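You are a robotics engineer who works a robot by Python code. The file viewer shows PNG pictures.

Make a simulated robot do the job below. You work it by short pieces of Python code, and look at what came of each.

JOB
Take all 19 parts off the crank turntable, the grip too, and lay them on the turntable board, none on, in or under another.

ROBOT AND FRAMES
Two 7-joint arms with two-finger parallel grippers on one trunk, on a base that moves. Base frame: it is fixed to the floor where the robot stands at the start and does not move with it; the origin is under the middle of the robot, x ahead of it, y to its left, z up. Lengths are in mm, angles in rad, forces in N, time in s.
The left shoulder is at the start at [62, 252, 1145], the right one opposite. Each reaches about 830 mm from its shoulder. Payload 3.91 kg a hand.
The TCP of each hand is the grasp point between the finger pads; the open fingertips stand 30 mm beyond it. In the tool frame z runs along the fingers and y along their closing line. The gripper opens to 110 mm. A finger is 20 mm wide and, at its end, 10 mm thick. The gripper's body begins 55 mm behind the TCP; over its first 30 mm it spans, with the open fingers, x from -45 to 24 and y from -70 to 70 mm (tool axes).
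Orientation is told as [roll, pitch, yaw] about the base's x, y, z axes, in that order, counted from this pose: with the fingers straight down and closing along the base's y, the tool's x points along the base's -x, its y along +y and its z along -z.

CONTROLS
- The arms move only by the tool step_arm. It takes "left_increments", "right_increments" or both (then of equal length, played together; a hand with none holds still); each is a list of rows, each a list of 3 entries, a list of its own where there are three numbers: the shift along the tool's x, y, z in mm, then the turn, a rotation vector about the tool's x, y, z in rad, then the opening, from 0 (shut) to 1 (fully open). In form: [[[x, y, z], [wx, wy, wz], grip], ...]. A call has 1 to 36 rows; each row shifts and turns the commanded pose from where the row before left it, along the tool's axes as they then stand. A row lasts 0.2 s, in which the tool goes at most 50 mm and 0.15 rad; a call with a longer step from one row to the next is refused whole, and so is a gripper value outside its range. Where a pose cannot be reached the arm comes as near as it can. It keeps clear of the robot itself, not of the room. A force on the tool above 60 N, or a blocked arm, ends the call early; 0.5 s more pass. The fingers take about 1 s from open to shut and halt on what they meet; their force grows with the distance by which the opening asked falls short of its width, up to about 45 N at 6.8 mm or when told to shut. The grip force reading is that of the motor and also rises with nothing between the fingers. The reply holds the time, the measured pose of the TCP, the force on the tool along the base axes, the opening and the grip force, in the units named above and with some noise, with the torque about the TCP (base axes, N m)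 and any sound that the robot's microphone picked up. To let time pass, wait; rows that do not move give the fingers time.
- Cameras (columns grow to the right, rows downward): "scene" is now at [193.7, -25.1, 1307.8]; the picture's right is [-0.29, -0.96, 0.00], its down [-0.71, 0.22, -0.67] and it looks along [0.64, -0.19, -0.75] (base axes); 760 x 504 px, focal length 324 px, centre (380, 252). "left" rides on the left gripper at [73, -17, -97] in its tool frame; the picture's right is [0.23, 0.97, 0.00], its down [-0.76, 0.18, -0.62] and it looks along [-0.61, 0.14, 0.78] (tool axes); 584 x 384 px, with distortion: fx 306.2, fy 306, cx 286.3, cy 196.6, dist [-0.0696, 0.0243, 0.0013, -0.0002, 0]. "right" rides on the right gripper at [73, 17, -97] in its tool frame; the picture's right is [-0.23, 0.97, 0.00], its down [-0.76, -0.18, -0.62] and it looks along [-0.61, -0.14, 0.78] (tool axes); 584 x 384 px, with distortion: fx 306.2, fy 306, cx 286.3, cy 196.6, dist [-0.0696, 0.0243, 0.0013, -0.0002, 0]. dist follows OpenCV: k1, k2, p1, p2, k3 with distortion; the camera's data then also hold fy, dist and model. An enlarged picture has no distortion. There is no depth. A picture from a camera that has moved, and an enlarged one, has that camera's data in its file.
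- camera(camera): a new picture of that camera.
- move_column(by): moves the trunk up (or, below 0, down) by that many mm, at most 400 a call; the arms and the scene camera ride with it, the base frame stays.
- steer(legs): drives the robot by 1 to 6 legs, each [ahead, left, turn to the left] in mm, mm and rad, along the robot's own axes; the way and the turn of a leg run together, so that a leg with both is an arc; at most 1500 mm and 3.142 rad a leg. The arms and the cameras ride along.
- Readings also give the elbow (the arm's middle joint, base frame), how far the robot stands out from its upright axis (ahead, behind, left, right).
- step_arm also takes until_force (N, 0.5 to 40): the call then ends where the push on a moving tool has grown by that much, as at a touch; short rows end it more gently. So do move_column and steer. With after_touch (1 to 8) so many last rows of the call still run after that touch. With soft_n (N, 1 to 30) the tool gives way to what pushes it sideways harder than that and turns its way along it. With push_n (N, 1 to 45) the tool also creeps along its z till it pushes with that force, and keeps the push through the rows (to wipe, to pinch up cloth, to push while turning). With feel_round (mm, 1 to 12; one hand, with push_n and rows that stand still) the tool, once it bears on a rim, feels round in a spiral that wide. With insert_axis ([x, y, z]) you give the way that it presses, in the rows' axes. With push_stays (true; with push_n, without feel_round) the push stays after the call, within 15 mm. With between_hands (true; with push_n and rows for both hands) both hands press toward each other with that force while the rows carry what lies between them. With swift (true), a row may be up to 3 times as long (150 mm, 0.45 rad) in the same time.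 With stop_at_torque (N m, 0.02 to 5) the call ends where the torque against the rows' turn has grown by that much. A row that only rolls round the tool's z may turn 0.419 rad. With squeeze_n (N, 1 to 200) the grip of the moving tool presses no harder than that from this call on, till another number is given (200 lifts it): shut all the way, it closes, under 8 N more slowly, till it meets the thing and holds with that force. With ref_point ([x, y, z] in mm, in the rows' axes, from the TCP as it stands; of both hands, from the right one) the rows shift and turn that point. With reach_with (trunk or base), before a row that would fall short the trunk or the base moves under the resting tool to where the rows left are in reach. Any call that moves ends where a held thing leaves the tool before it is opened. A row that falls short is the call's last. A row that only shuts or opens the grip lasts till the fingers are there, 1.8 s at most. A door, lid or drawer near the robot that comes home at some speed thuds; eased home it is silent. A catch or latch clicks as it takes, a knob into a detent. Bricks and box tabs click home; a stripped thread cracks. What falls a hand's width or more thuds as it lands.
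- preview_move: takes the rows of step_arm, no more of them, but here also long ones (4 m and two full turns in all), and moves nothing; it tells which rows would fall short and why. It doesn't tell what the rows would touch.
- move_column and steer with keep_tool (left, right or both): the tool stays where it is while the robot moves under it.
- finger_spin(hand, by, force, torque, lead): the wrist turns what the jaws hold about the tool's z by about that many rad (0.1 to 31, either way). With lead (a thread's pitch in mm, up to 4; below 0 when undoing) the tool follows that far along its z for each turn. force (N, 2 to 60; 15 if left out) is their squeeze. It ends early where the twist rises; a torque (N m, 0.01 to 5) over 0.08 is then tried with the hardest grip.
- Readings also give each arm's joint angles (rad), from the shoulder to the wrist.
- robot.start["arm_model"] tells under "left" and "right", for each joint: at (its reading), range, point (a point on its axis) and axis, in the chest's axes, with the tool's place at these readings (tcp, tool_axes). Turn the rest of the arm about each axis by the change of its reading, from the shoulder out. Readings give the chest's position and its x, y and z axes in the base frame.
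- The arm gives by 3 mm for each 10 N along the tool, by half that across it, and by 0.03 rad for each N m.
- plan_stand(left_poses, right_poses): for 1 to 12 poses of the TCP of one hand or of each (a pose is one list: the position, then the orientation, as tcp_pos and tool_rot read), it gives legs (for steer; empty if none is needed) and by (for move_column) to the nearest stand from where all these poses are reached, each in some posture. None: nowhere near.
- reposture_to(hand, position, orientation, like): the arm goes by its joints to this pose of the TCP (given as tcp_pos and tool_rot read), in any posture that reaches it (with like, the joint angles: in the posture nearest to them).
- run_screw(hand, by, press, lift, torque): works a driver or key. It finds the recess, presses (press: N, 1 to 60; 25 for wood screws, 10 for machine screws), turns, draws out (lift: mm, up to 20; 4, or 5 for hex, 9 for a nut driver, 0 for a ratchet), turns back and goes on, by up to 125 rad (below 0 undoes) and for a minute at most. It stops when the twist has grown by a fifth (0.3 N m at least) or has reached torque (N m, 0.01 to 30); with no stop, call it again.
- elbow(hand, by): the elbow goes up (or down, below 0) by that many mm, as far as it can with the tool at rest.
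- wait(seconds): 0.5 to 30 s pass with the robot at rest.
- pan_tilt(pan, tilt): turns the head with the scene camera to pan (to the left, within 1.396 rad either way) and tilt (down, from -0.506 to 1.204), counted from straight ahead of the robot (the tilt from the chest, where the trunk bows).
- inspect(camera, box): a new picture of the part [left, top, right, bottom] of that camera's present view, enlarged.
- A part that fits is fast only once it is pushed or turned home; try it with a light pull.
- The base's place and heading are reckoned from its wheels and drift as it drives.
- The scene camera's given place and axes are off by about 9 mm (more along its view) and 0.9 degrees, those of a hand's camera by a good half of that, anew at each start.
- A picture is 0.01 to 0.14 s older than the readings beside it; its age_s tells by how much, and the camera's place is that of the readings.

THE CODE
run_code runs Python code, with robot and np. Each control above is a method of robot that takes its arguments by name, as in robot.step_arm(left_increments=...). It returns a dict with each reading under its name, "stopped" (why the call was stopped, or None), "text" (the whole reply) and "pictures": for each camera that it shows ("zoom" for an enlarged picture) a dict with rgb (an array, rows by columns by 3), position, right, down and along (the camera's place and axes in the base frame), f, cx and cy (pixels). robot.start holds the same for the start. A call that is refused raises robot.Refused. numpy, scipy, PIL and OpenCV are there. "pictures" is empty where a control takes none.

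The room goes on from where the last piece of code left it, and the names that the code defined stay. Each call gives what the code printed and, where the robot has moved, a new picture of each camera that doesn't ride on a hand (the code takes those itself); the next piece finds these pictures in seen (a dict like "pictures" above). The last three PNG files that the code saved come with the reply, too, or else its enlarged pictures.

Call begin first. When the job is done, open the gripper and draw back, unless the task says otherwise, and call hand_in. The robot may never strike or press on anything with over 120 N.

Request:
begin()

```text
The code runs in /workdir/runs/start0.
time: 0.0
left_tcp_pos: [524.8, 199.9, 1075.2]
left_tool_rot: [0.0, -0.002, 0.002]
left_contact_force: [0.3, 0.6, 0.7]
left_torque: [0.02, 0.01, -0.03]
left_gripper_width: 110.1
left_grip_force: 0.0
left_joint angles: [2.286, 0.672, -1.583, 1.642, -1.356, 1.705, -2.155]
left_elbow: [332.2, 438.1, 1217.1]
right_tcp_pos: [467.3, -175.0, 1036.4]
right_tool_rot: [0.0, 0.001, -0.001]
right_contact_force: [-0.3, -0.4, 0.1]
right_torque: [0.01, 0.01, -0.03]
right_gripper_width: 109.8
right_grip_force: 0.1
right_joint angles: [1.801, 0.625, -1.033, 1.906, -1.62, 2.009, -1.922]
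right_elbow: [345.6, -427.6, 1097.6]
trunk travel left (down, up): [-408.0, 106.0]
robot x, y, heading: [0.7, -2.7, -0.001]
stands out: [575.0, 288.0, 503.0, 501.0]
chest position: [43.2, -0.6, 1154.0]
chest axes: [[0.8989, 0.0, -0.4382], [0.0, 1.0, 0.0], [0.4382, 0.0, 0.8989]]
head pan, tilt: [-0.293, 0.843]
at 0 s; pictures: scene
```

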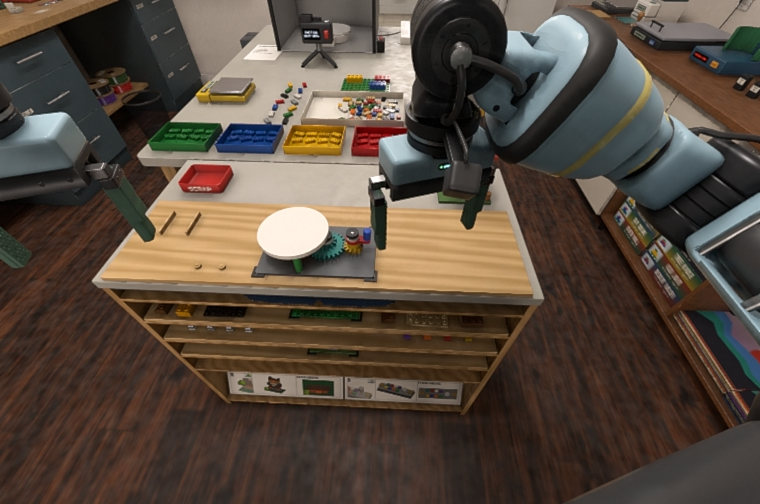

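```python
from PIL import Image
import json
print({k:v for k,v in robot.start.items() if k not in('pictures','text')})
r=robot.inspect(camera='scene',box=[240,190,390,290])
Image.fromarray(r['pictures']['zoom']['rgb']).save('a.png')
print({k:v for k,v in r['pictures']['zoom'].items() if k!='rgb'}, r['pictures']['zoom']['rgb'].shape)
r=robot.camera(camera='left'); Image.fromarray(r['pictures']['left']['rgb']).save('b.png')
print({k:v for k,v in r['pictures']['left'].items() if k!='rgb'})
r=robot.camera(camera='right'); Image.fromarray(r['pictures']['right']['rgb']).save('c.png')
print(r['text'])
```

```text
{'stopped': None, 'time': 0.0, 'left_tcp_pos': [524.8, 199.9, 1075.2], 'left_tool_rot': [0.0, -0.002, 0.002], 'left_contact_force': [0.3, 0.6, 0.7], 'left_torque': [0.02, 0.01, -0.03], 'left_gripper_width': 110.1, 'left_grip_force': 0.0, 'left_joint angles': [2.286, 0.672, -1.583, 1.642, -1.356, 1.705, -2.155], 'left_elbow': [332.2, 438.1, 1217.1], 'right_tcp_pos': [467.3, -175.0, 1036.4], 'right_tool_rot': [0.0, 0.001, -0.001], 'right_contact_force': [-0.3, -0.4, 0.1], 'right_torque': [0.01, 0.01, -0.03], 'right_gripper_width': 109.8, 'right_grip_force': 0.1, 'right_joint angles': [1.801, 0.625, -1.033, 1.906, -1.62, 2.009, -1.922], 'right_elbow': [345.6, -427.6, 1097.6], 'trunk travel left (down, up)': [-408.0, 106.0], 'robot x, y, heading': [0.7, -2.7, -0.001], 'stands out': [575.0, 288.0, 503.0, 501.0], 'chest position': [43.2, -0.6, 1154.0], 'chest axes': [[0.8989, 0.0, -0.4382], [0.0, 1.0, 0.0], [0.4382, 0.0, 0.8989]], 'head pan, tilt': [-0.293, 0.843], 'arm_model': {'left': {'at': [2.28603, 0.6716, -1.58301, 1.6427, -1.35577, 1.70466, -2.15618], 'range': [[-1.15192, 2.96706], [-0.40143, 2.56563], [-2.56563, 2.56563], [0.03491, 2.51327], [-2.86234, 2.86234], [-2.00713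, 2.00713], [-3.00197, 3.00197]], 'point': [[20.0, 182.0, 0.0], [20.0, 252.0, 0.0], [79.0, 314.1, 51.3], [231.0, 435.6, 182.8], [292.4, 371.4, 234.5], [383.1, 198.9, 309.9], [407.2, 198.9, 260.5]], 'axis': [[0.0, -1.0, 0.0], [-0.6558, 0.0, 0.755], [-0.591, -0.6222, -0.5134], [0.6499, 0.0096, -0.7599], [-0.434, 0.8255, -0.3608], [0.7482, 0.5533, 0.3662], [-0.4395, -0.0002, 0.8983]], 'slides': [False, False, False, False, False, False, False], 'tcp': [466.6, 198.9, 139.2], 'tool_axes': [[-0.8983, -0.0009, -0.4395], [-0.0009, 1.0, -0.0002], [0.4395, 0.0002, -0.8983]]}, 'right': {'at': [1.80048, 0.62535, -1.03358, 1.90555, -1.61879, 2.00975, -1.92178], 'range': [[-1.15192, 2.96706], [-0.40143, 2.56563], [-2.56563, 2.56563], [0.03491, 2.51327], [-2.86234, 2.86234], [-2.00713, 2.00713], [-3.00197, 3.00197]], 'point': [[20.0, -182.0, 0.0], [20.0, -252.0, 0.0], [98.8, -310.4, 18.4], [293.9, -425.9, 79.8], [329.1, -352.1, 142.0], [348.6, -174.5, 250.3], [372.7, -174.5, 200.9]], 'axis': [[0.0, -1.0, 0.0], [0.2277, 0.0, -0.9737], [0.7895, -0.5854, 0.1846], [-0.4873, -0.4149, 0.7683], [0.0932, 0.8501, 0.5182], [-0.8438, 0.3437, -0.4121], [0.4388, -0.0002, -0.8986]], 'slides': [False, False, False, False, False, False, False], 'tcp': [432.0, -174.5, 79.6], 'tool_axes': [[-0.8986, -0.0001, -0.4388], [0.0, 1.0, -0.0002], [0.4388, -0.0002, -0.8986]]}}}
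{'position': array([ 193.7,  -25.1, 1307.8]), 'right': array([-0.2888, -0.9574,  0.    ]), 'down': array([-0.7148,  0.2156, -0.6653]), 'along': array([ 0.637 , -0.1922, -0.7466]), 'f': 1632.6, 'cx': 707.6, 'cy': 312.5, 'age_s': 0.013} (504, 760, 3)
{'position': array([ 450.4,  181.8, 1171.5]), 'right': array([-2.278e-01,  9.737e-01,  5.000e-04]), 'down': array([0.7607, 0.1776, 0.6243]), 'along': array([ 0.6078,  0.1426, -0.7812]), 'f': 306.2, 'cx': 286.3, 'cy': 196.6, 'fy': 306.0, 'dist': array([-0.0696,  0.0243,  0.0013, -0.0002,  0.    ]), 'model': 'radial', 'age_s': 0.042}
taken
at 0 s; pictures: a.png, b.png, c.png
```

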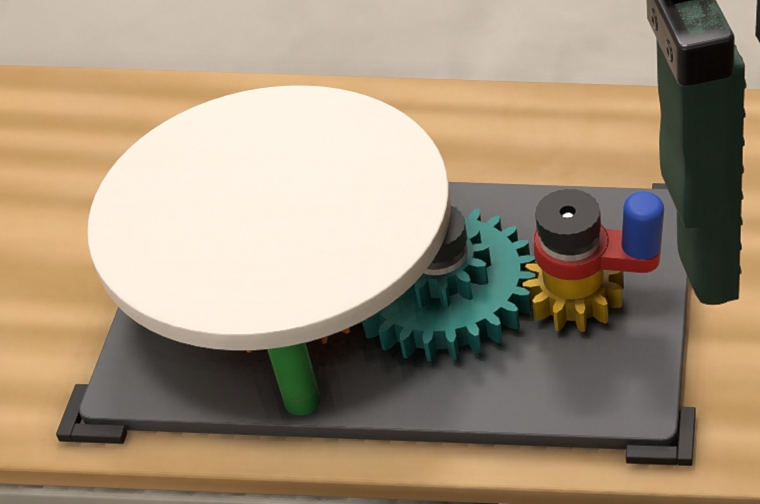

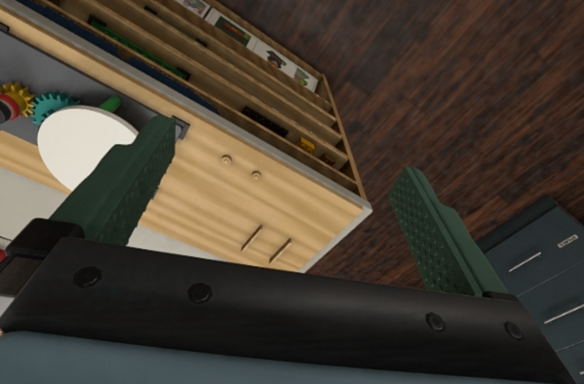

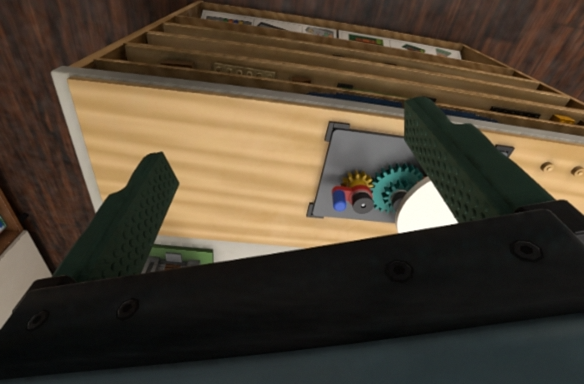

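```python
import cv2
from scipy.spatial.transform import Rotation as Rot
np.set_printoptions(precision=3,suppress=True)
def save(p,name): Image.fromarray(p['rgb']).save(name)
def zoom(cam,box,name):
    r=robot.inspect(camera=cam,box=list(box)); p=r['pictures']['zoom']; save(p,name); return p
z1=zoom('scene',[90,180,270,300],'a.png')
z2=zoom('right',[300,120,470,240],'b.png')
z3=zoom('scene',[370,160,560,310],'c.png')
```

```text
at 0 s; pictures: a.png, b.png, c.png
```

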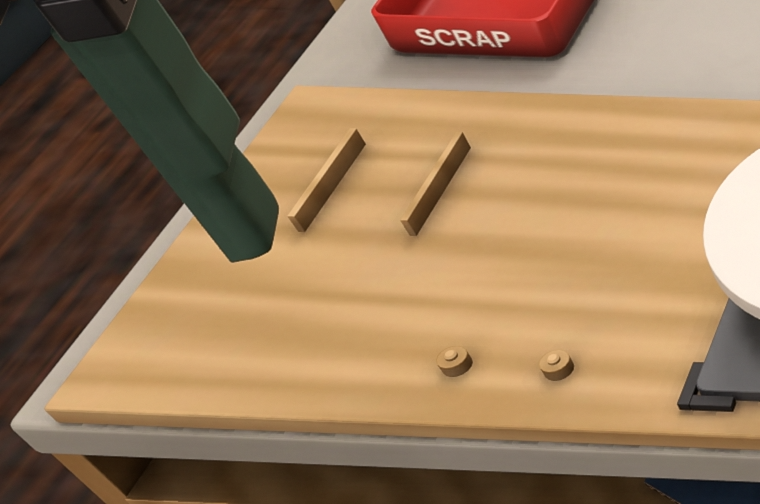

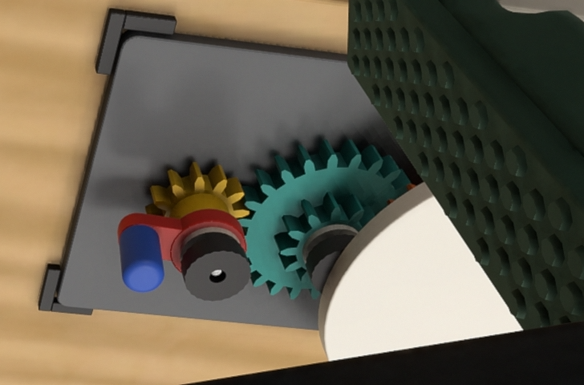

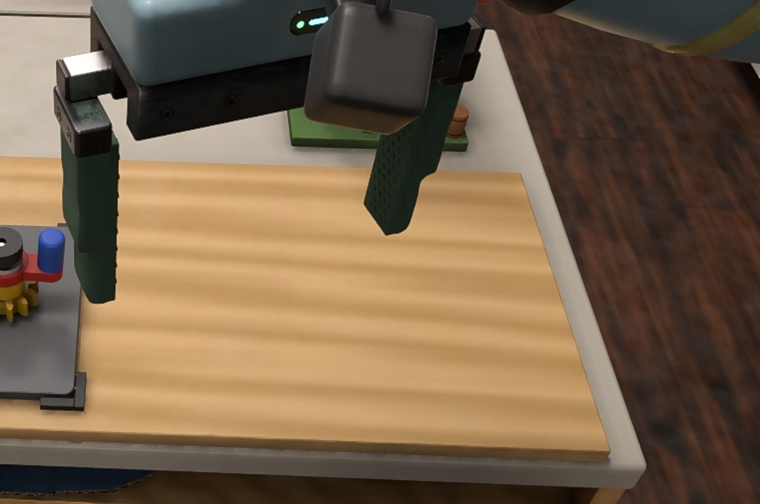

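```python
def ray(p,u,v):
    if 'dist' in p and p.get('dist') is not None:
        K=np.array([[p['f'],0,p['cx']],[0,p.get('fy',p['f']),p['cy']],[0,0,1.]])
        x,y=cv2.undistortPoints(np.array([[[u,v]]],float),K,np.array(p['dist'],float))[0,0]
    else:
        x=(u-p['cx'])/p['f']; y=(v-p['cy'])/p.get('fy',p['f'])
    d=np.array(p['right'])*x+np.array(p['down'])*y+np.array(p['along'])
    return np.array(p['position'],float), d/np.linalg.norm(d)
def onz(p,u,v,z):
    o,d=ray(p,u,v); return o+d*(z-o[2])/d[2]
def tri(*obs):
    A=np.zeros((3,3));b=np.zeros(3);rs=[]
    for p,u,v in obs:
        o,d=ray(p,u,v);M=np.eye(3)-np.outer(d,d);A+=M;b+=M@o;rs.append((o,M))
    x=np.linalg.solve(A,b)
    return x,[round(float(np.linalg.norm(M@(x-o))),1) for o,M in rs]
def proj(p,X):
    X=np.atleast_2d(np.array(X,float))-np.array(p['position'])
    c=np.stack([X@np.array(p['right']),X@np.array(p['down']),X@np.array(p['along'])],1)
    K=np.array([[p['f'],0,p['cx']],[0,p.get('fy',p['f']),p['cy']],[0,0,1.]])
    d=np.array(p['dist'],float) if p.get('dist') is not None else np.zeros(5)
    return cv2.projectPoints(c,np.zeros(3),np.zeros(3),K,d)[0][:,0]
z0=zoom('scene',[240,190,390,290],'a.png')
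print('nut',tri((z0,568,211),(z2,217,273)))
print('corner near right',tri((z0,694,459),(z2,109,12)))
print('grip',tri((z0,643,203),(z2,143,275)))
```

```text
nut (array([ 692.194, -113.596,  805.61 ]), [3.2, 3.2])
corner near right (array([ 576.958, -139.118,  764.05 ]), [5.0, 5.0])
grip (array([ 684.981, -145.956,  807.415]), [3.8, 3.8])
at 0 s; pictures: a.png
```

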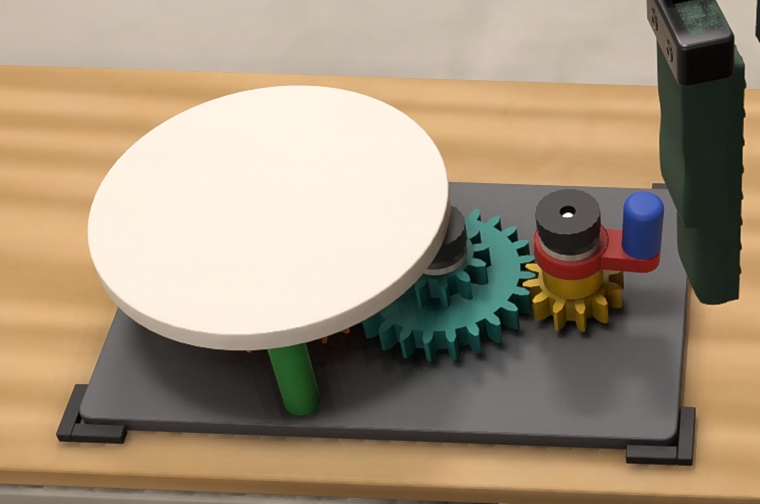

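```python
S0=robot.start['pictures']['scene']
for nm,p,u,v in [('nearL',z1,48,408),('farL',z1,296,86),('nearR',z3,609,451),('farR',z3,521,174),
  ('peg1',z1,455,366),('peg2',z1,556,369),('rail1n',z1,301,232),('rail1f',z1,366,146),('rail2n',z1,414,236),('rail2f',z1,471,149),
  ('plNL',z0,58,441),('plNR',z0,693,464),('green',z0,301,405)]:
    print(nm,onz(p,u,v,757))
print('platter',onz(z0,270,210,830))
```

```text
nearL [766.625 422.918 757.   ]
farL [1007.583  339.136  757.   ]
nearR [ 462.882 -432.747  757.   ]
farR [ 701.791 -518.     757.   ]
peg1 [736.195 227.189 757.   ]
peg2 [718.904 176.806 757.   ]
rail1n [865.844 317.794 757.   ]
rail1f [933.823 290.514 757.   ]
rail2n [843.881 256.011 757.   ]
rail2f [912.634 229.614 757.   ]
plNL [673.276 116.716 757.   ]
plNR [ 584.313 -136.598  757.   ]
green [663.127  15.953 757.   ]
platter [708.416   9.394 830.   ]
at 0 s; pictures: none, as the robot has not moved
```

```python
r=robot.steer(legs=[[0,0,-0.341],[120,190,0]])
print(r['text'])
r=robot.pan_tilt(pan=0,tilt=0.9)
print(r['text'])
```

```text
time: 3.6
left_tcp_pos: [569.3, 14.6, 1074.7]
left_tool_rot: [-0.001, -0.002, -0.348]
left_contact_force: [-0.5, 0.3, 0.4]
left_torque: [0.0, -0.05, 0.04]
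left_gripper_width: 110.1
left_grip_force: 0.0
left_joint angles: [2.286, 0.672, -1.583, 1.642, -1.356, 1.705, -2.155]
left_elbow: [471.4, 302.9, 1217.3]
right_tcp_pos: [387.8, -317.1, 1037.2]
right_tool_rot: [0.001, 0.0, -0.349]
right_contact_force: [0.6, 0.8, 0.0]
right_torque: [0.01, 0.01, 0.01]
right_gripper_width: 109.8
right_grip_force: 0.1
right_joint angles: [1.801, 0.625, -1.033, 1.906, -1.62, 2.009, -1.922]
right_elbow: [185.7, -509.7, 1096.5]
trunk travel left (down, up): [-408.0, 106.0]
robot x, y, heading: [8.4, 10.2, -0.352]
stands out: [575.0, 288.0, 503.0, 501.0]
chest position: [50.5, -8.5, 1153.3]
chest axes: [[0.8447, -0.3073, -0.4382], [0.3419, 0.9397, 0.0], [0.4118, -0.1498, 0.8989]]
head pan, tilt: [-0.293, 0.843]
stops so far: 1
stopped in leg 2: the robot was blocked (the scanner: something stands in the base's way); the commanded pose is now the measured one
time: 4.8
left_tcp_pos: [569.3, 14.6, 1074.7]
left_tool_rot: [-0.001, -0.002, -0.348]
left_contact_force: [0.5, 1.1, 0.4]
left_torque: [-0.01, 0.02, 0.02]
left_gripper_width: 110.1
left_grip_force: 0.0
left_joint angles: [2.286, 0.672, -1.583, 1.642, -1.356, 1.705, -2.155]
left_elbow: [471.4, 302.9, 1217.3]
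right_tcp_pos: [387.8, -317.1, 1037.2]
right_tool_rot: [0.001, 0.0, -0.349]
right_contact_force: [-0.3, 0.4, 0.1]
right_torque: [0.02, 0.03, 0.0]
right_gripper_width: 109.8
right_grip_force: 0.0
right_joint angles: [1.801, 0.625, -1.033, 1.906, -1.62, 2.009, -1.922]
right_elbow: [185.7, -509.7, 1096.5]
trunk travel left (down, up): [-408.0, 106.0]
robot x, y, heading: [8.4, 10.2, -0.352]
stands out: [575.0, 288.0, 503.0, 501.0]
chest position: [50.5, -8.5, 1153.3]
chest axes: [[0.8447, -0.3073, -0.4382], [0.3419, 0.9397, 0.0], [0.4118, -0.1498, 0.8989]]
head pan, tilt: [-0.002, 0.902]
stops so far: 1
at 5 s; pictures: scene
```

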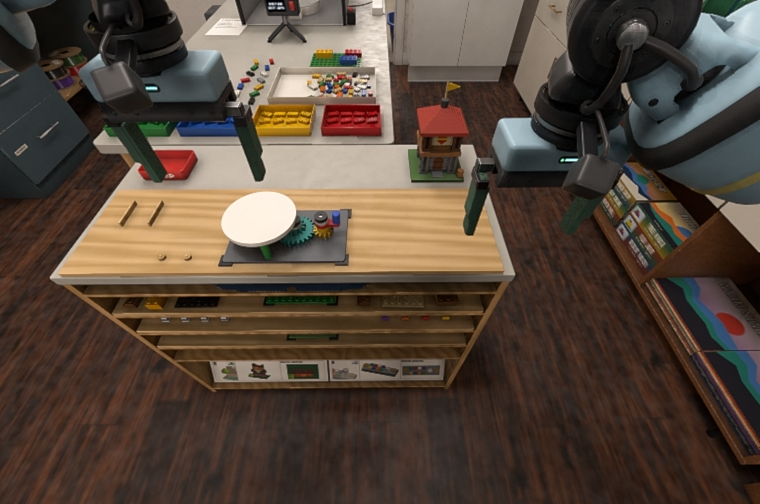

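```python
for i,(pan,tilt) in enumerate([(1.2,1.15),(0.4,1.2),(-1.2,1.15)]):
    robot.pan_tilt(pan=pan,tilt=tilt); p=robot.camera(camera='scene')['pictures']['scene']; save(p,'abc'[i]+'.png')
    globals()['look%d'%i]=p
```

```text
at 10 s; pictures: scene, a.png, b.png, c.png
```

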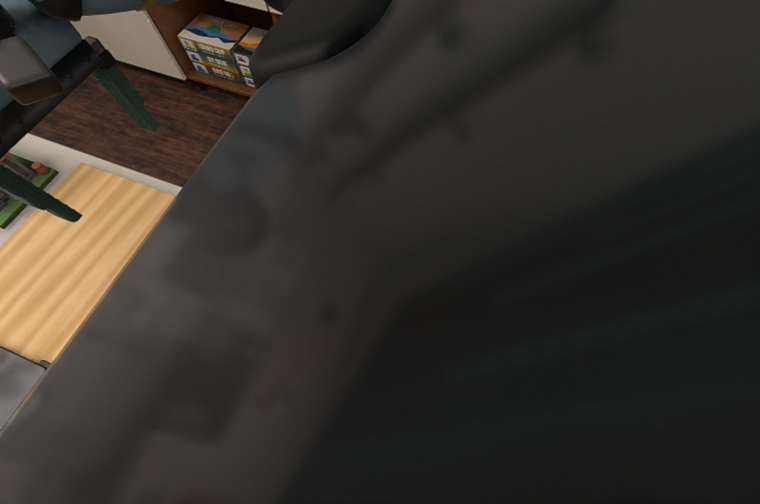

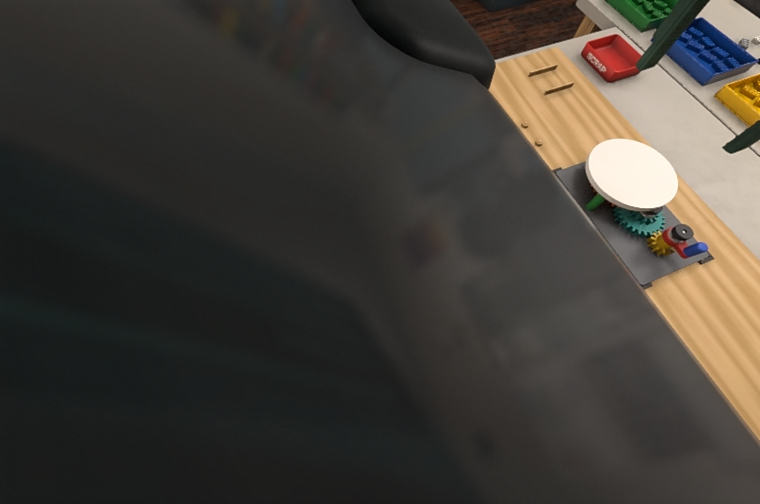

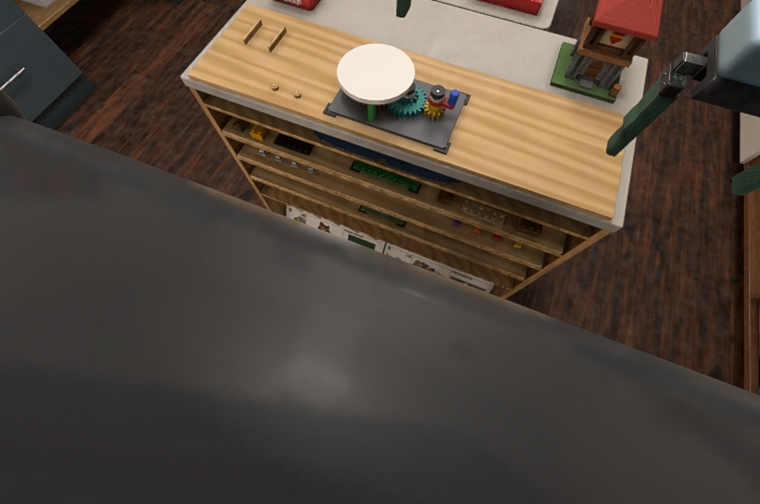

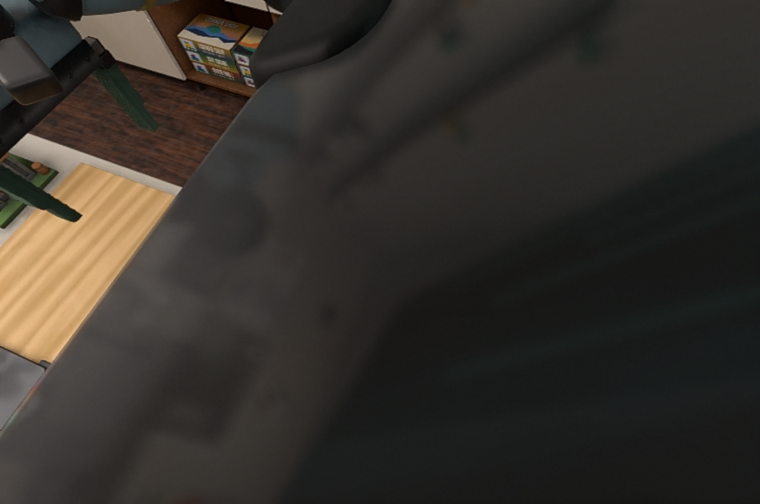

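```python
for i,(pan,tilt) in enumerate([(1.39,0.55),(0.6,0.8)]):
    robot.pan_tilt(pan=pan,tilt=tilt); p=robot.camera(camera='scene')['pictures']['scene']; save(p,'abc'[i]+'.png')
    globals()['look%d'%i]=p
p=robot.camera(camera='left')['pictures']['left']; save(p,'c.png')
r=robot.pan_tilt(pan=0,tilt=0.95)
```

```text
at 16 s; pictures: scene, a.png, b.png, c.png
```

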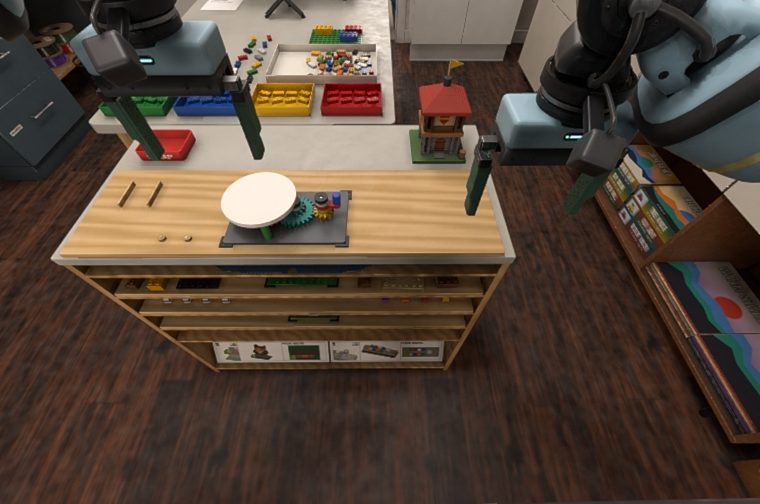

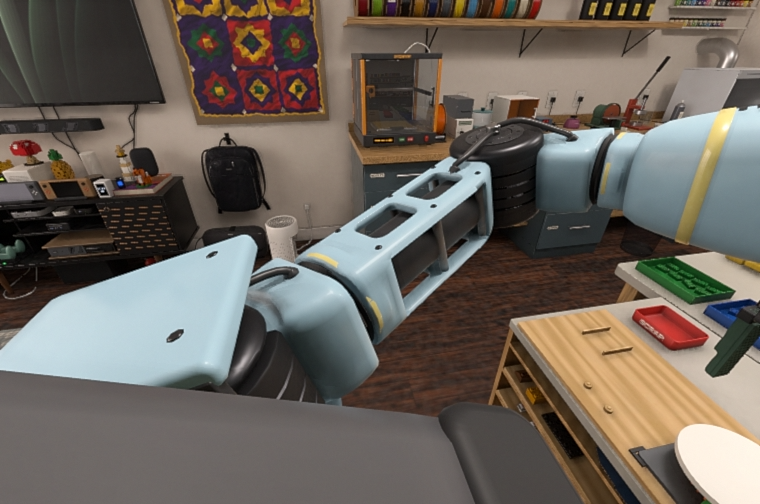

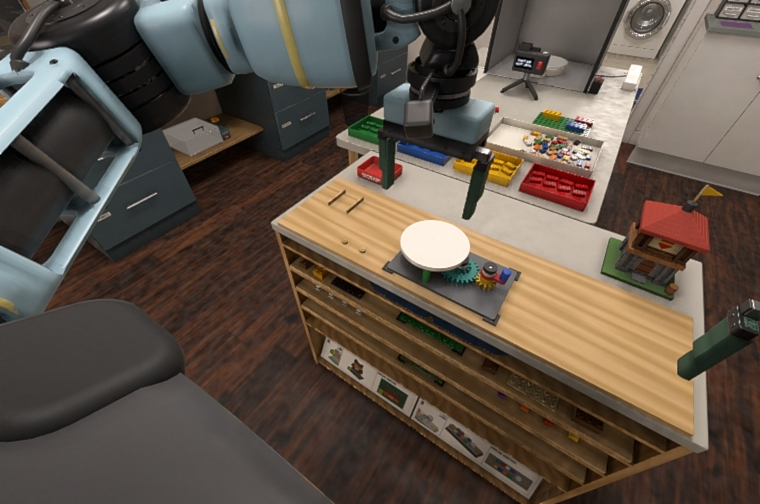

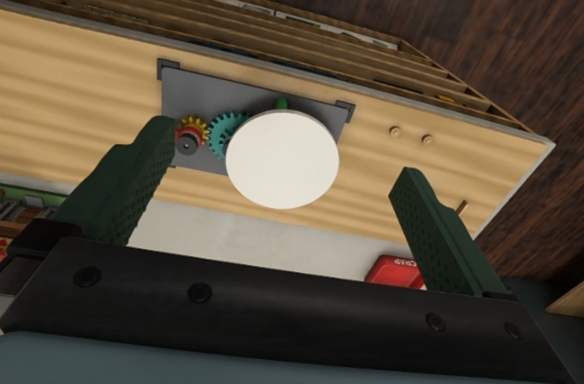

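```python
r=robot.steer(legs=[[0,180,0]])
print(r['text'])
```

```text
time: 17.5
left_tcp_pos: [569.3, 14.6, 1074.7]
left_tool_rot: [-0.001, -0.002, -0.348]
left_contact_force: [0.9, 0.5, 0.1]
left_torque: [0.0, 0.0, 0.01]
left_gripper_width: 110.1
left_grip_force: 0.0
left_joint angles: [2.286, 0.672, -1.583, 1.642, -1.356, 1.705, -2.155]
left_elbow: [471.4, 302.9, 1217.3]
right_tcp_pos: [387.8, -317.1, 1037.2]
right_tool_rot: [0.001, 0.0, -0.349]
right_contact_force: [-0.6, -0.2, 0.4]
right_torque: [-0.03, 0.04, -0.01]
right_gripper_width: 109.8
right_grip_force: 0.1
right_joint angles: [1.801, 0.625, -1.033, 1.906, -1.62, 2.009, -1.922]
right_elbow: [185.7, -509.7, 1096.5]
trunk travel left (down, up): [-408.0, 106.0]
robot x, y, heading: [8.4, 10.2, -0.352]
stands out: [575.0, 288.0, 503.0, 501.0]
chest position: [50.5, -8.5, 1153.3]
chest axes: [[0.8447, -0.3073, -0.4382], [0.3419, 0.9397, 0.0], [0.4118, -0.1498, 0.8989]]
head pan, tilt: [0.0, 0.949]
stops so far: 2
stopped in leg 1: the robot was blocked (the scanner: something stands in the base's way); the commanded pose is now the measured one
at 18 s; pictures: scene
```

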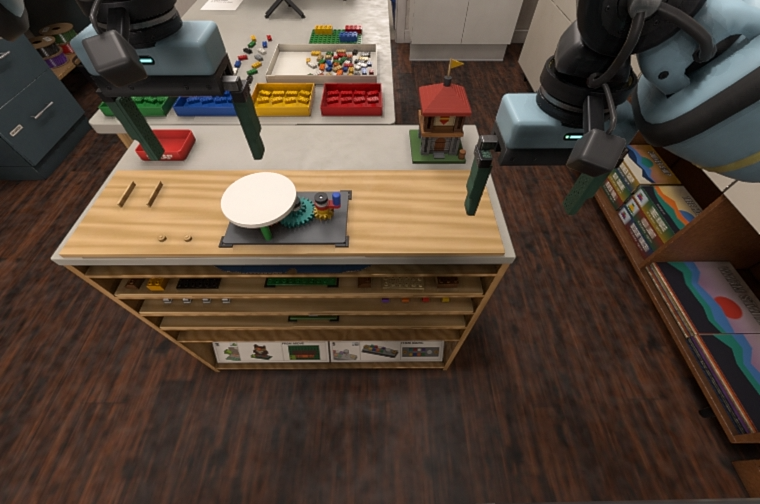

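```python
R0=np.diag([-1.,1,-1])
def rpy2R(rpy): return Rot.from_euler('xyz',rpy).as_matrix()@R0
def R2rpy(R): return Rot.from_matrix(R@R0.T).as_euler('xyz')
ST={'r':r}
GRIP={'left':1.0,'right':1.0}
def upd(r): ST['r']=r; return r
def pose(h):
    r=ST['r']; return np.array(r[h+'_tcp_pos'],float), rpy2R(r[h+'_tool_rot'])
def mkrows(p0,Ra,p1,Rb,g,step=40,astep=0.12,nmin=1):
    rv=Rot.from_matrix(Ra.T@Rb).as_rotvec()
    n=max(nmin,int(np.ceil(np.linalg.norm(p1-p0)/step)),int(np.ceil(np.linalg.norm(rv)/astep)))
    rows=[];Rc=Ra.copy();dR=Rot.from_rotvec(rv/n).as_matrix()
    for i in range(n):
        rows.append([(Rc.T@(p1-p0)/n).tolist(),(rv/n).tolist(),float(g)]);Rc=Rc@dR
    return rows
def Rz(a): return Rot.from_euler('z',a).as_matrix()
hd=-0.352
p0,Ra=pose('left')
tp=np.array([8.4,10.2,0])+Rz(hd)@np.array([400,480,1060.]); tR=rpy2R([0,0.6,hd])
rows=mkrows(p0,Ra,tp,tR,1)
print(robot.preview_move(left_increments=rows)['text'])
```

```text
every row is in reach
at 18 s; pictures: scene
```

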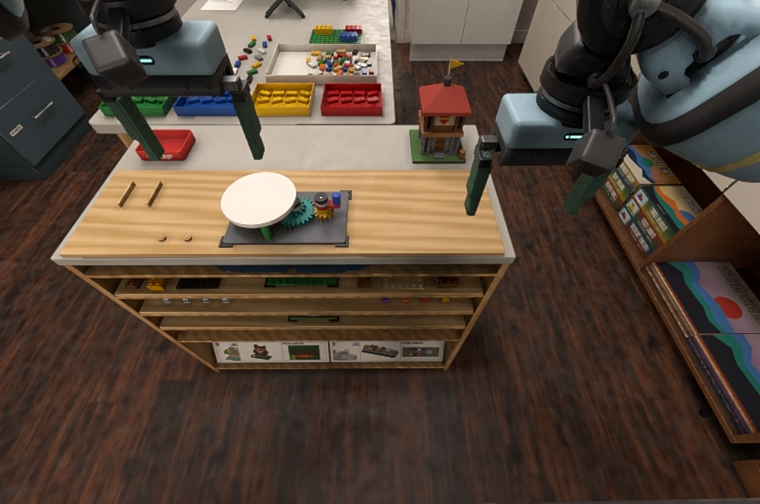

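```python
r=upd(robot.step_arm(left_increments=rows)); print(r['stopped'],pose('left')[0],r['left_tool_rot'])
pl=robot.camera(camera='left')['pictures']['left']; save(pl,'a.png')
```

```text
None [ 551.7  322.3 1060.8] [0.005, 0.598, -0.348]
at 20 s; pictures: scene, a.png
```

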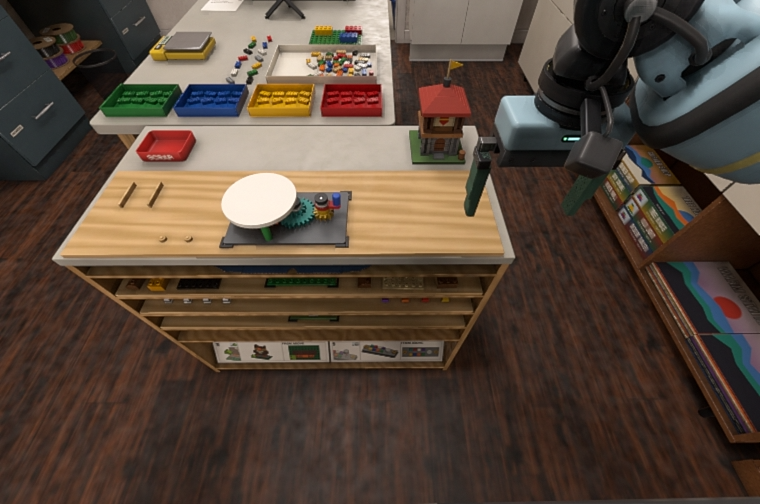

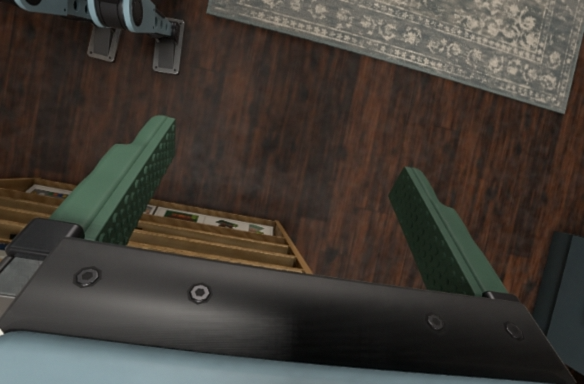

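```python
def torob(X): 
    x,y,h=ST['r']['robot x, y, heading']; return Rz(-h)@(np.array(X)-np.array([x,y,0]))
for nm,u,v in [('rug a',207,12),('rug b',565,113),('footL front',166,73),('footL back',172,18),('footR front',101,61),('cab',280,222)]:
    print(nm,torob(onz(pl,u,v,0)))
```

```text
rug a [-147.317  214.889    0.   ]
rug b [-136.356 1821.405    0.   ]
footL front [104.437 111.509   0.   ]
footL back [-96.3    96.644   0.   ]
footR front [ 110.307 -120.017    0.   ]
cab [574.26  630.737   0.   ]
at 20 s; pictures: none, as the robot has not moved
```

```python
r=upd(robot.steer(legs=[[140,0,0],[0,180,0]]))
print(r['text'])
```

```text
time: 23.0
left_tcp_pos: [746.1, 447.5, 1061.9]
left_tool_rot: [0.005, 0.596, -0.348]
left_contact_force: [-0.1, -0.6, 0.1]
left_torque: [0.02, -0.03, -0.01]
left_gripper_width: 110.1
left_grip_force: 0.1
left_joint angles: [2.77, 1.075, -2.424, 1.511, -1.068, 2.009, -2.852]
left_elbow: [579.5, 566.6, 1253.3]
right_tcp_pos: [583.4, -191.8, 1036.0]
right_tool_rot: [0.001, 0.0, -0.349]
right_contact_force: [0.5, 0.4, 0.1]
right_torque: [0.04, 0.03, 0.0]
right_gripper_width: 109.8
right_grip_force: 0.0
right_joint angles: [1.792, 0.627, -1.035, 1.904, -1.623, 2.007, -1.925]
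right_elbow: [380.4, -383.6, 1098.1]
trunk travel left (down, up): [-410.0, 104.0]
robot x, y, heading: [202.5, 134.6, -0.35]
stands out: [566.0, 287.0, 607.0, 502.0]
chest position: [245.5, 116.0, 1156.8]
chest axes: [[0.8465, -0.3073, -0.4347], [0.3416, 0.9398, 0.0008], [0.4083, -0.1492, 0.9006]]
head pan, tilt: [0.0, 0.949]
stops so far: 2
at 23 s; pictures: scene
```

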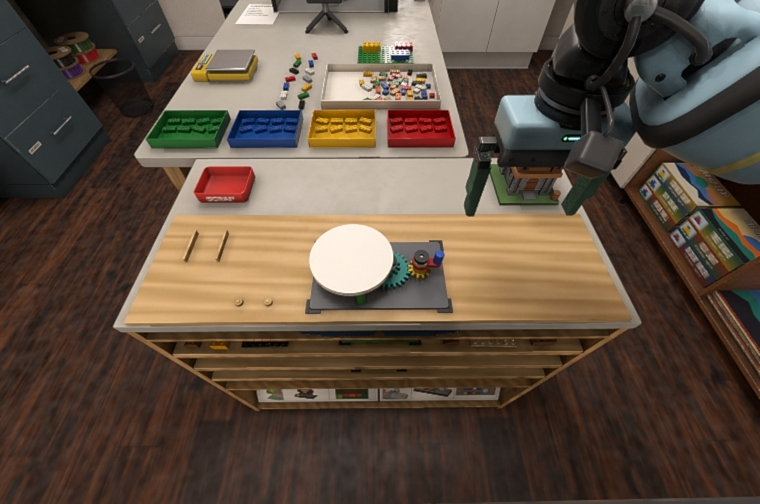

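```python
WO=np.array([202.5,134.6,0]); WH=-0.35; RW=Rz(WH)
def toW(X): return RW.T@(np.array(X,float)-WO)
def picW(p):
    q=dict(p); q['position']=toW(p['position'])
    for k in('right','down','along'): q[k]=RW.T@np.array(p[k])
    return q
def pose(h):
    r=ST['r']; return toW(r[h+'_tcp_pos']), RW.T@rpy2R(r[h+'_tool_rot'])
def force(h): return RW.T@np.array(ST['r'][h+'_contact_force'])
def torque(h): return RW.T@np.array(ST['r'][h+'_torque'])
def cam(c,name=None):
    p=picW(robot.camera(camera=c)['pictures'][c])
    if name: save(p,name)
    return p
def zoom(c,box,name=None):
    p=picW(robot.inspect(camera=c,box=[int(round(b)) for b in box])['pictures']['zoom'])
    if name: save(p,name)
    return p
def stat(h):
    p,R=pose(h); r=ST['r']
    print(h,'pos',p.round(1),'rpy',R2rpy(R).round(3),'F',force(h).round(1),'T',torque(h).round(2),'w',r[h+'_gripper_width'],'gf',r[h+'_grip_force'],'t',r['time'],'stop:',r['stopped'])
def step(h,rows,**kw):
    r=upd(robot.step_arm(**{h+'_increments':rows},**kw)); GRIP[h]=rows[-1][2]; return r
def goto(h,p,rpy=None,g=None,stepmm=40,astep=0.12,check=True,quiet=False,**kw):
    p0,Ra=pose(h); Rb=Ra if rpy is None else (rpy if np.ndim(rpy)==2 else rpy2R(rpy))
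    g=GRIP[h] if g is None else g
    rows=mkrows(p0,Ra,np.array(p,float),Rb,g,stepmm,astep)
    if check:
        t=robot.preview_move(**{h+'_increments':rows[:36]})['text']
        if not t.startswith('every row is in reach'):
            print('PREVIEW:',t); raise RuntimeError('not in reach')
    for i in range(0,len(rows),36):
        r=step(h,rows[i:i+36],**kw)
        if r['stopped']: break
    if not quiet or r['stopped']: stat(h)
    return r
s1=zoom('scene',[295,210,465,325],'a.png')
for nm,u,v in [('nearL',126,323),('nearR',628,322),('farR',583,215),('farL',168,216)]:
    print(nm,onz(picW(seen['scene']),u,v,757))
stat('left');stat('right')
```

```text
nearL [425.638 452.731 757.   ]
nearR [ 428.856 -444.904  757.   ]
farR [ 685.217 -457.464  757.   ]
farL [681.194 475.501 757.   ]
left pos [ 403.4  480.3 1061.9] rpy [0.005 0.596 0.002] F [ 0.1 -0.6  0.1] T [ 0.03 -0.02 -0.01] w 110.1 gf 0.1 t 23.0 stop: None
right pos [ 469.7 -176.  1036. ] rpy [0.001 0.    0.001] F [0.3 0.5 0.1] T [0.03 0.04 0.  ] w 109.8 gf 0.0 t 23.0 stop: None
at 23 s; pictures: a.png
```

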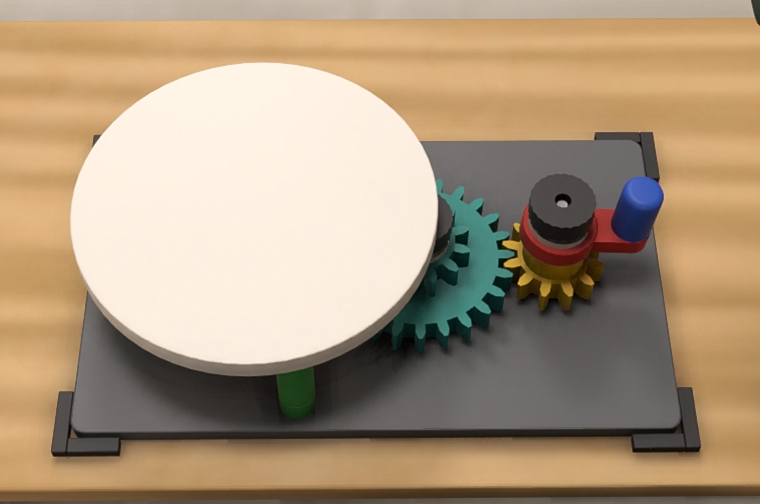

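```python
goto('left',[450,300,980],[0,0,-0.5])
goto('left',[480,230,850],[0,-0.75,-1.0])
pl=cam('left','a.png')
```

```text
left pos [450.3 301.9 977.9] rpy [ 0.006  0.004 -0.503] F [-0.5  0.3  0. ] T [-0.02 -0.01  0.  ] w 110.1 gf 0.1 t 24.8 stop: None
left pos [479.5 229.5 850.6] rpy [-0.002 -0.754 -0.989] F [-0.1 -0.   0. ] T [-0.02  0.    0.01] w 110.1 gf 0.0 t 27.3 stop: None
at 27 s; pictures: scene, a.png
```

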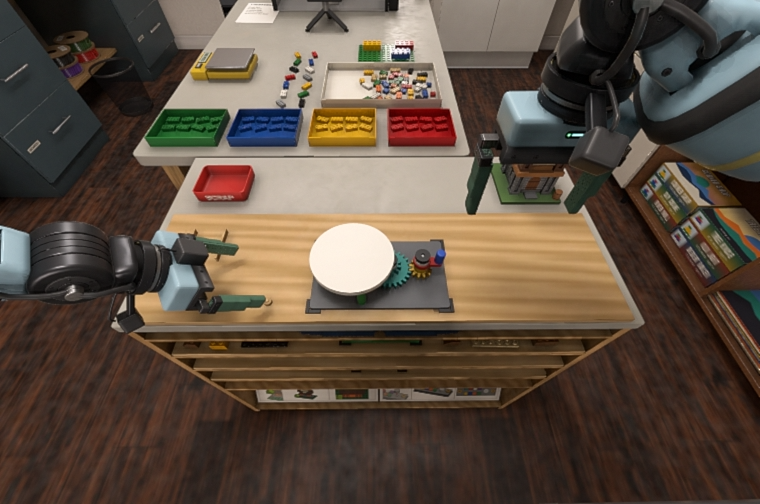

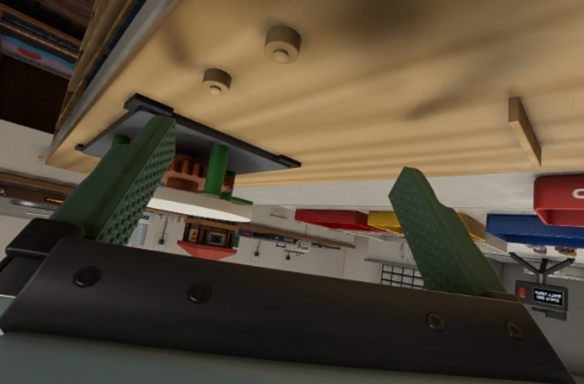

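```python
def flip(p):
    q=dict(p); H,Wd=p['rgb'].shape[:2]; q['rgb']=p['rgb'][::-1,::-1].copy()
    q['right']=-p['right'];q['down']=-p['down'];q['cx']=Wd-1-p['cx'];q['cy']=H-1-p['cy']
    if p.get('dist') is not None:
        d=np.array(p['dist'],float).copy(); d[2]*=-1;d[3]*=-1;q['dist']=d
    return q
def zoomat(c,X,half,name=None,fl=None):
    p=cam(c); u,v=proj(p,X)[0]; H,Wd=p['rgb'].shape[:2]
    d=np.linalg.norm(np.array(X)-p['position']); hw=max(half*p['f']/d,Wd/12); hh=hw*H/Wd
    hw=min(hw,Wd/2);hh=min(hh,H/2)
    u=np.clip(u,hw,Wd-hw);v=np.clip(v,hh,H-hh)
    z=zoom(c,[u-hw,v-hh,u+hw,v+hh])
    if (c!='scene' if fl is None else fl): z=flip(z)
    if name: save(z,name)
    return z
print(pl['position'])
goto('left',[490,190,835],[0,-0.75,-1.35])
pl=flip(cam('left','a.png')); print(pl['position'])
zl1=zoomat('left',[530,40,795],90,'b.png')
```

```text
[400.746 319.484 872.7  ]
PREVIEW: left hand would fall short: row 1, 2, 3 (row 1: joint 3, 7 at its end (1 is at the shoulder); short by 13.0 mm and 0.122 rad; another posture of the arm reaches the last pose; with reach_with the robot looks for a place from which the rows are in reach)
Traceback (most recent call last):
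  File "code15", line 18, in <module>
    goto('left',[490,190,835],[0,-0.75,-1.35])
    ~~~~^^^^^^^^^^^^^^^^^^^^^^^^^^^^^^^^^^^^^^
  File "code13", line 32, in goto
    print('PREVIEW:',t); raise RuntimeError('not in reach')
                         ^^^^^^^^^^^^^^^^^^^^^^^^^^^^^^^^^^
RuntimeError: not in reach
at 27 s; pictures: scene
```

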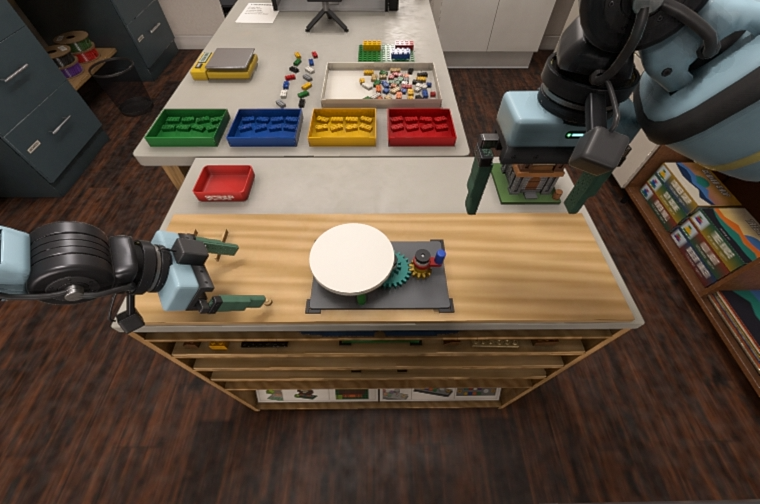

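```python
print(ST['r']['left_joint angles'])
goto('left',[430,150,825],[0,-0.75,-0.85])
pl=flip(cam('left')); save(pl,'a.png'); print(pl['position'])
zl1=zoomat('left',[530,40,795],90,'b.png')
```

```text
[2.407, 0.972, -2.581, 2.044, -1.81, 0.108, -3.019]
left pos [433.  151.9 825.8] rpy [ 0.005 -0.754 -0.859] F [ 0.5 -0.6  0.1] T [-0.01  0.02  0.  ] w 110.1 gf 0.1 t 28.4 stop: None
[341.358 230.208 846.   ]
at 28 s; pictures: scene, a.png, b.png
```

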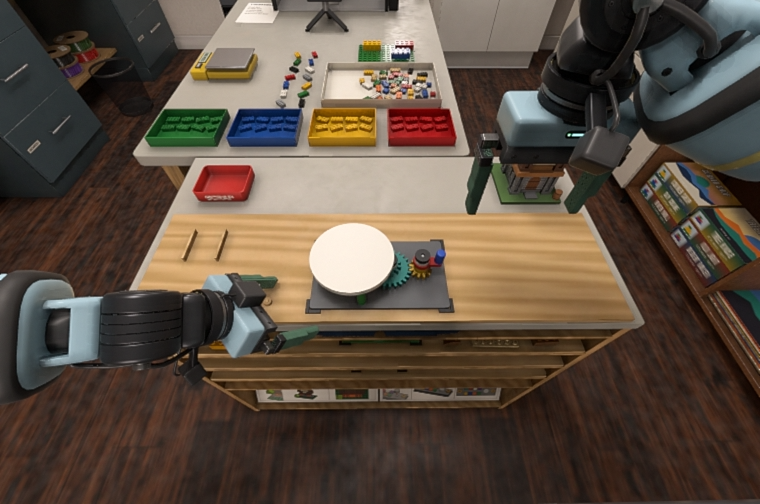

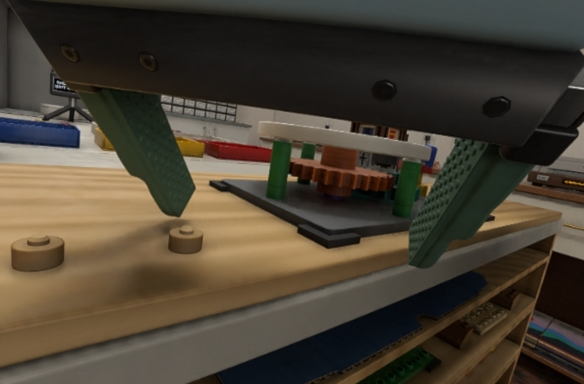

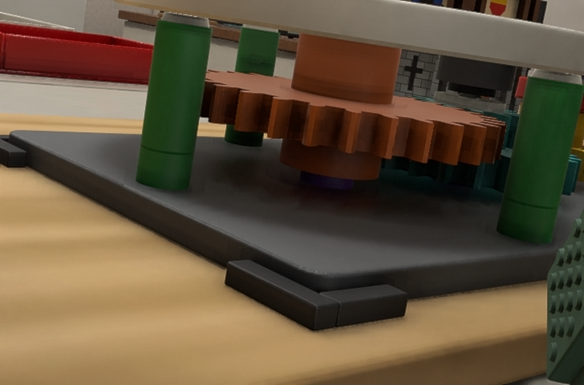

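```python
za=flip(zoom('left',[584-345,384-215,584-245,384-130])); save(za,'a.png')
zb=flip(zoom('left',[584-440,384-225,584-335,384-135])); save(zb,'b.png')
goto('right',[440,-220,960],[0,-0.3,0.4])
goto('right',[440,-170,825],[0,-0.75,0.75])
pr=flip(cam('right')); print(pr['position'], ST['r']['right_joint angles'])
zr1=zoomat('right',[540,-40,795],80,'c.png')
```

```text
right pos [ 441.3 -221.7  959.5] rpy [-0.005 -0.3    0.4  ] F [ 0.1 -1.1 -0.1] T [ 0.01  0.01 -0.03] w 109.8 gf 0.1 t 30.5 stop: None
right pos [ 439.1 -171.   826.5] rpy [ 0.001 -0.75   0.749] F [0.2 0.1 0.1] T [ 0.02 -0.02 -0.03] w 109.8 gf 0.0 t 32.0 stop: None
[ 338.203 -240.3    846.7  ] [1.25, 1.065, -1.33, 2.253, -2.546, 0.792, -2.524]
at 32 s; pictures: scene, a.png, b.png, c.png
```

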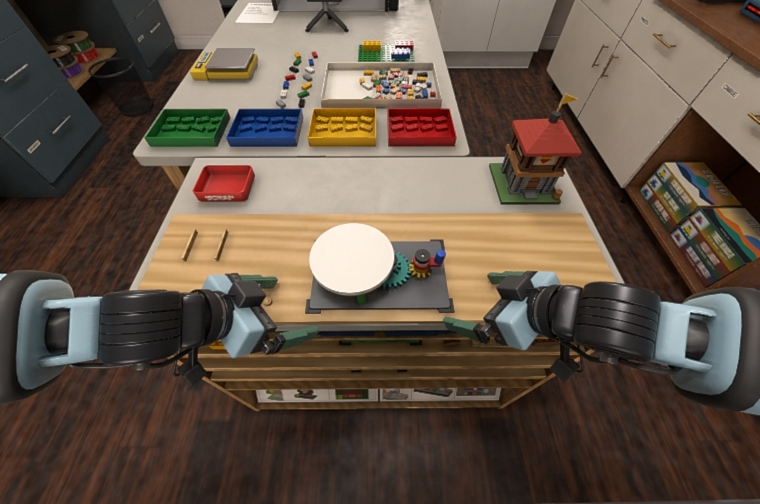

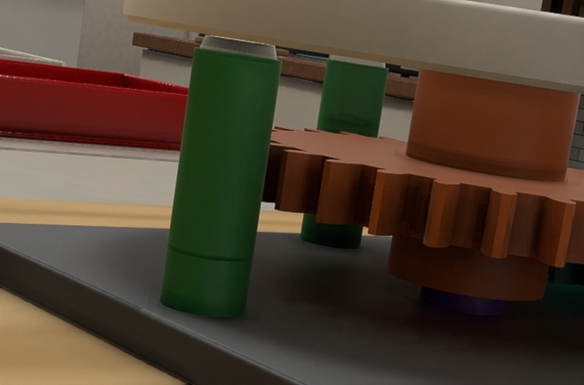

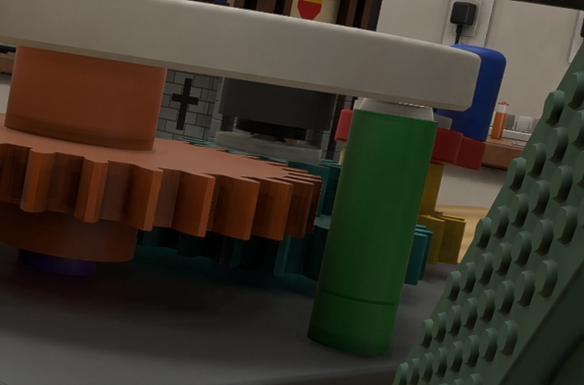

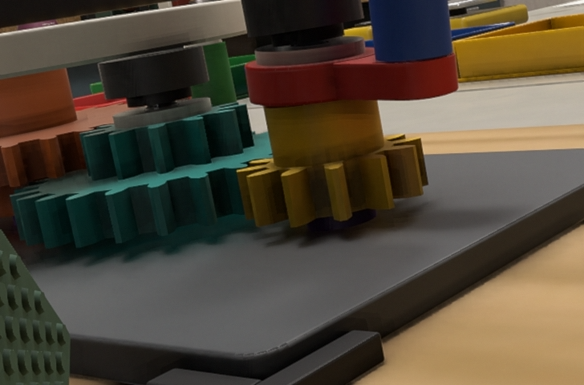

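```python
za=zoomat('right',[555,-75,815],35,'a.png')
zb=zoomat('right',[545,-20,800],35,'b.png')
save(pr,'c.png')
```

```text
at 32 s; pictures: a.png, b.png, c.png
```

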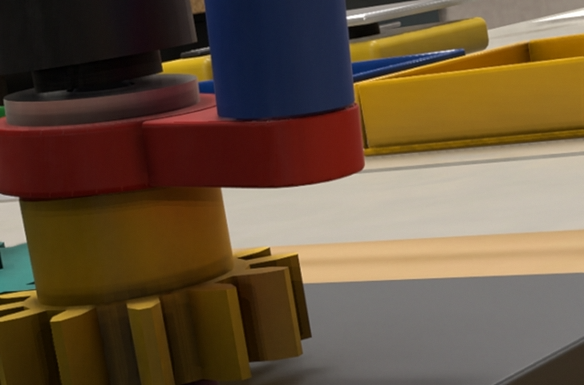

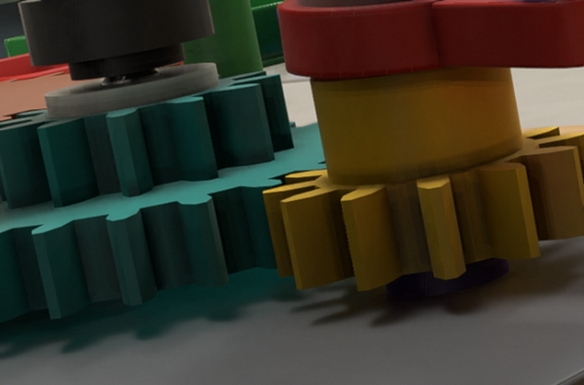

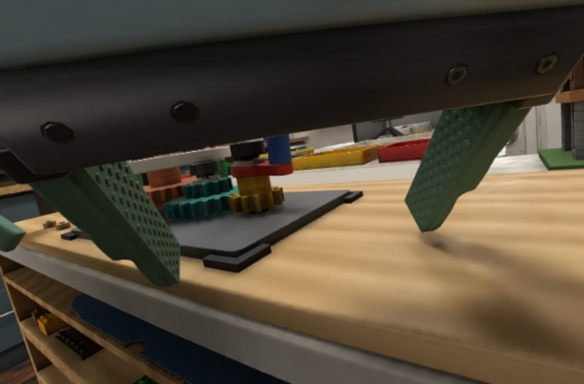

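```python
goto('left',[430,230,900],[0,-0.5,-0.6],quiet=True)
goto('left',[430,330,980],[0,0,0],quiet=True)
goto('right',[440,-170,920],[0,-0.5,0.6],quiet=True)
CAL={'right':[],'left':[]}
def calviews(h,lst):
    for p,rpy in lst:
        try:
            goto(h,p,rpy,quiet=True)
        except RuntimeError: 
            continue
        step(h,[[[0,0,0],[0,0,0],GRIP[h]]]*2)
        CAL[h].append(cam(h)); 
lst=[([490,-90,910],[0,-0.3,0.6]),([500,-60,910],[0,0,0.6]),([500,-50,910],[0,0,0.3]),([500,-20,910],[0,0,0]),([470,-20,910],[0,-0.3,0]),([470,-20,950],[0.25,-0.1,0]),
([520,-20,950],[0,0.25,0]),([520,-20,910],[-0.25,0.1,0]),([520,0,910],[0,0,-0.4]),([530,10,910],[0,0,-0.8]),([540,10,910],[0,0,-1.2]),([550,10,910],[0,0,-1.6]),([560,0,910],[0,0,-2.0]),([570,-10,910],[0,0,-2.4]),([570,-20,910],[0,0,-2.8]),([570,-30,910],[0,0,-3.1])]
calviews('right',lst)
def sheet(ps,name,cols=4,sc=0.5):
    ims=[cv2.resize(p['rgb'],None,fx=sc,fy=sc,interpolation=cv2.INTER_AREA) for p in ps]
    while len(ims)%cols: ims.append(ims[0]*0)
    Image.fromarray(np.vstack([np.hstack(ims[i:i+cols]) for i in range(0,len(ims),cols)])).save(name)
sheet(CAL['right'],'a.png'); stat('right'); print(ST['r']['right_joint angles'])
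```

```text
right pos [570.2 -32.1 909.8] rpy [ 0.001  0.002 -3.102] F [-0.4 -0.7 -0.4] T [-0.02  0.   -0.01] w 109.8 gf 0.0 t 62.7 stop: None
[1.812, 0.18, -1.363, 1.265, -1.827, 1.665, 1.014]
at 63 s; pictures: scene, a.png
```

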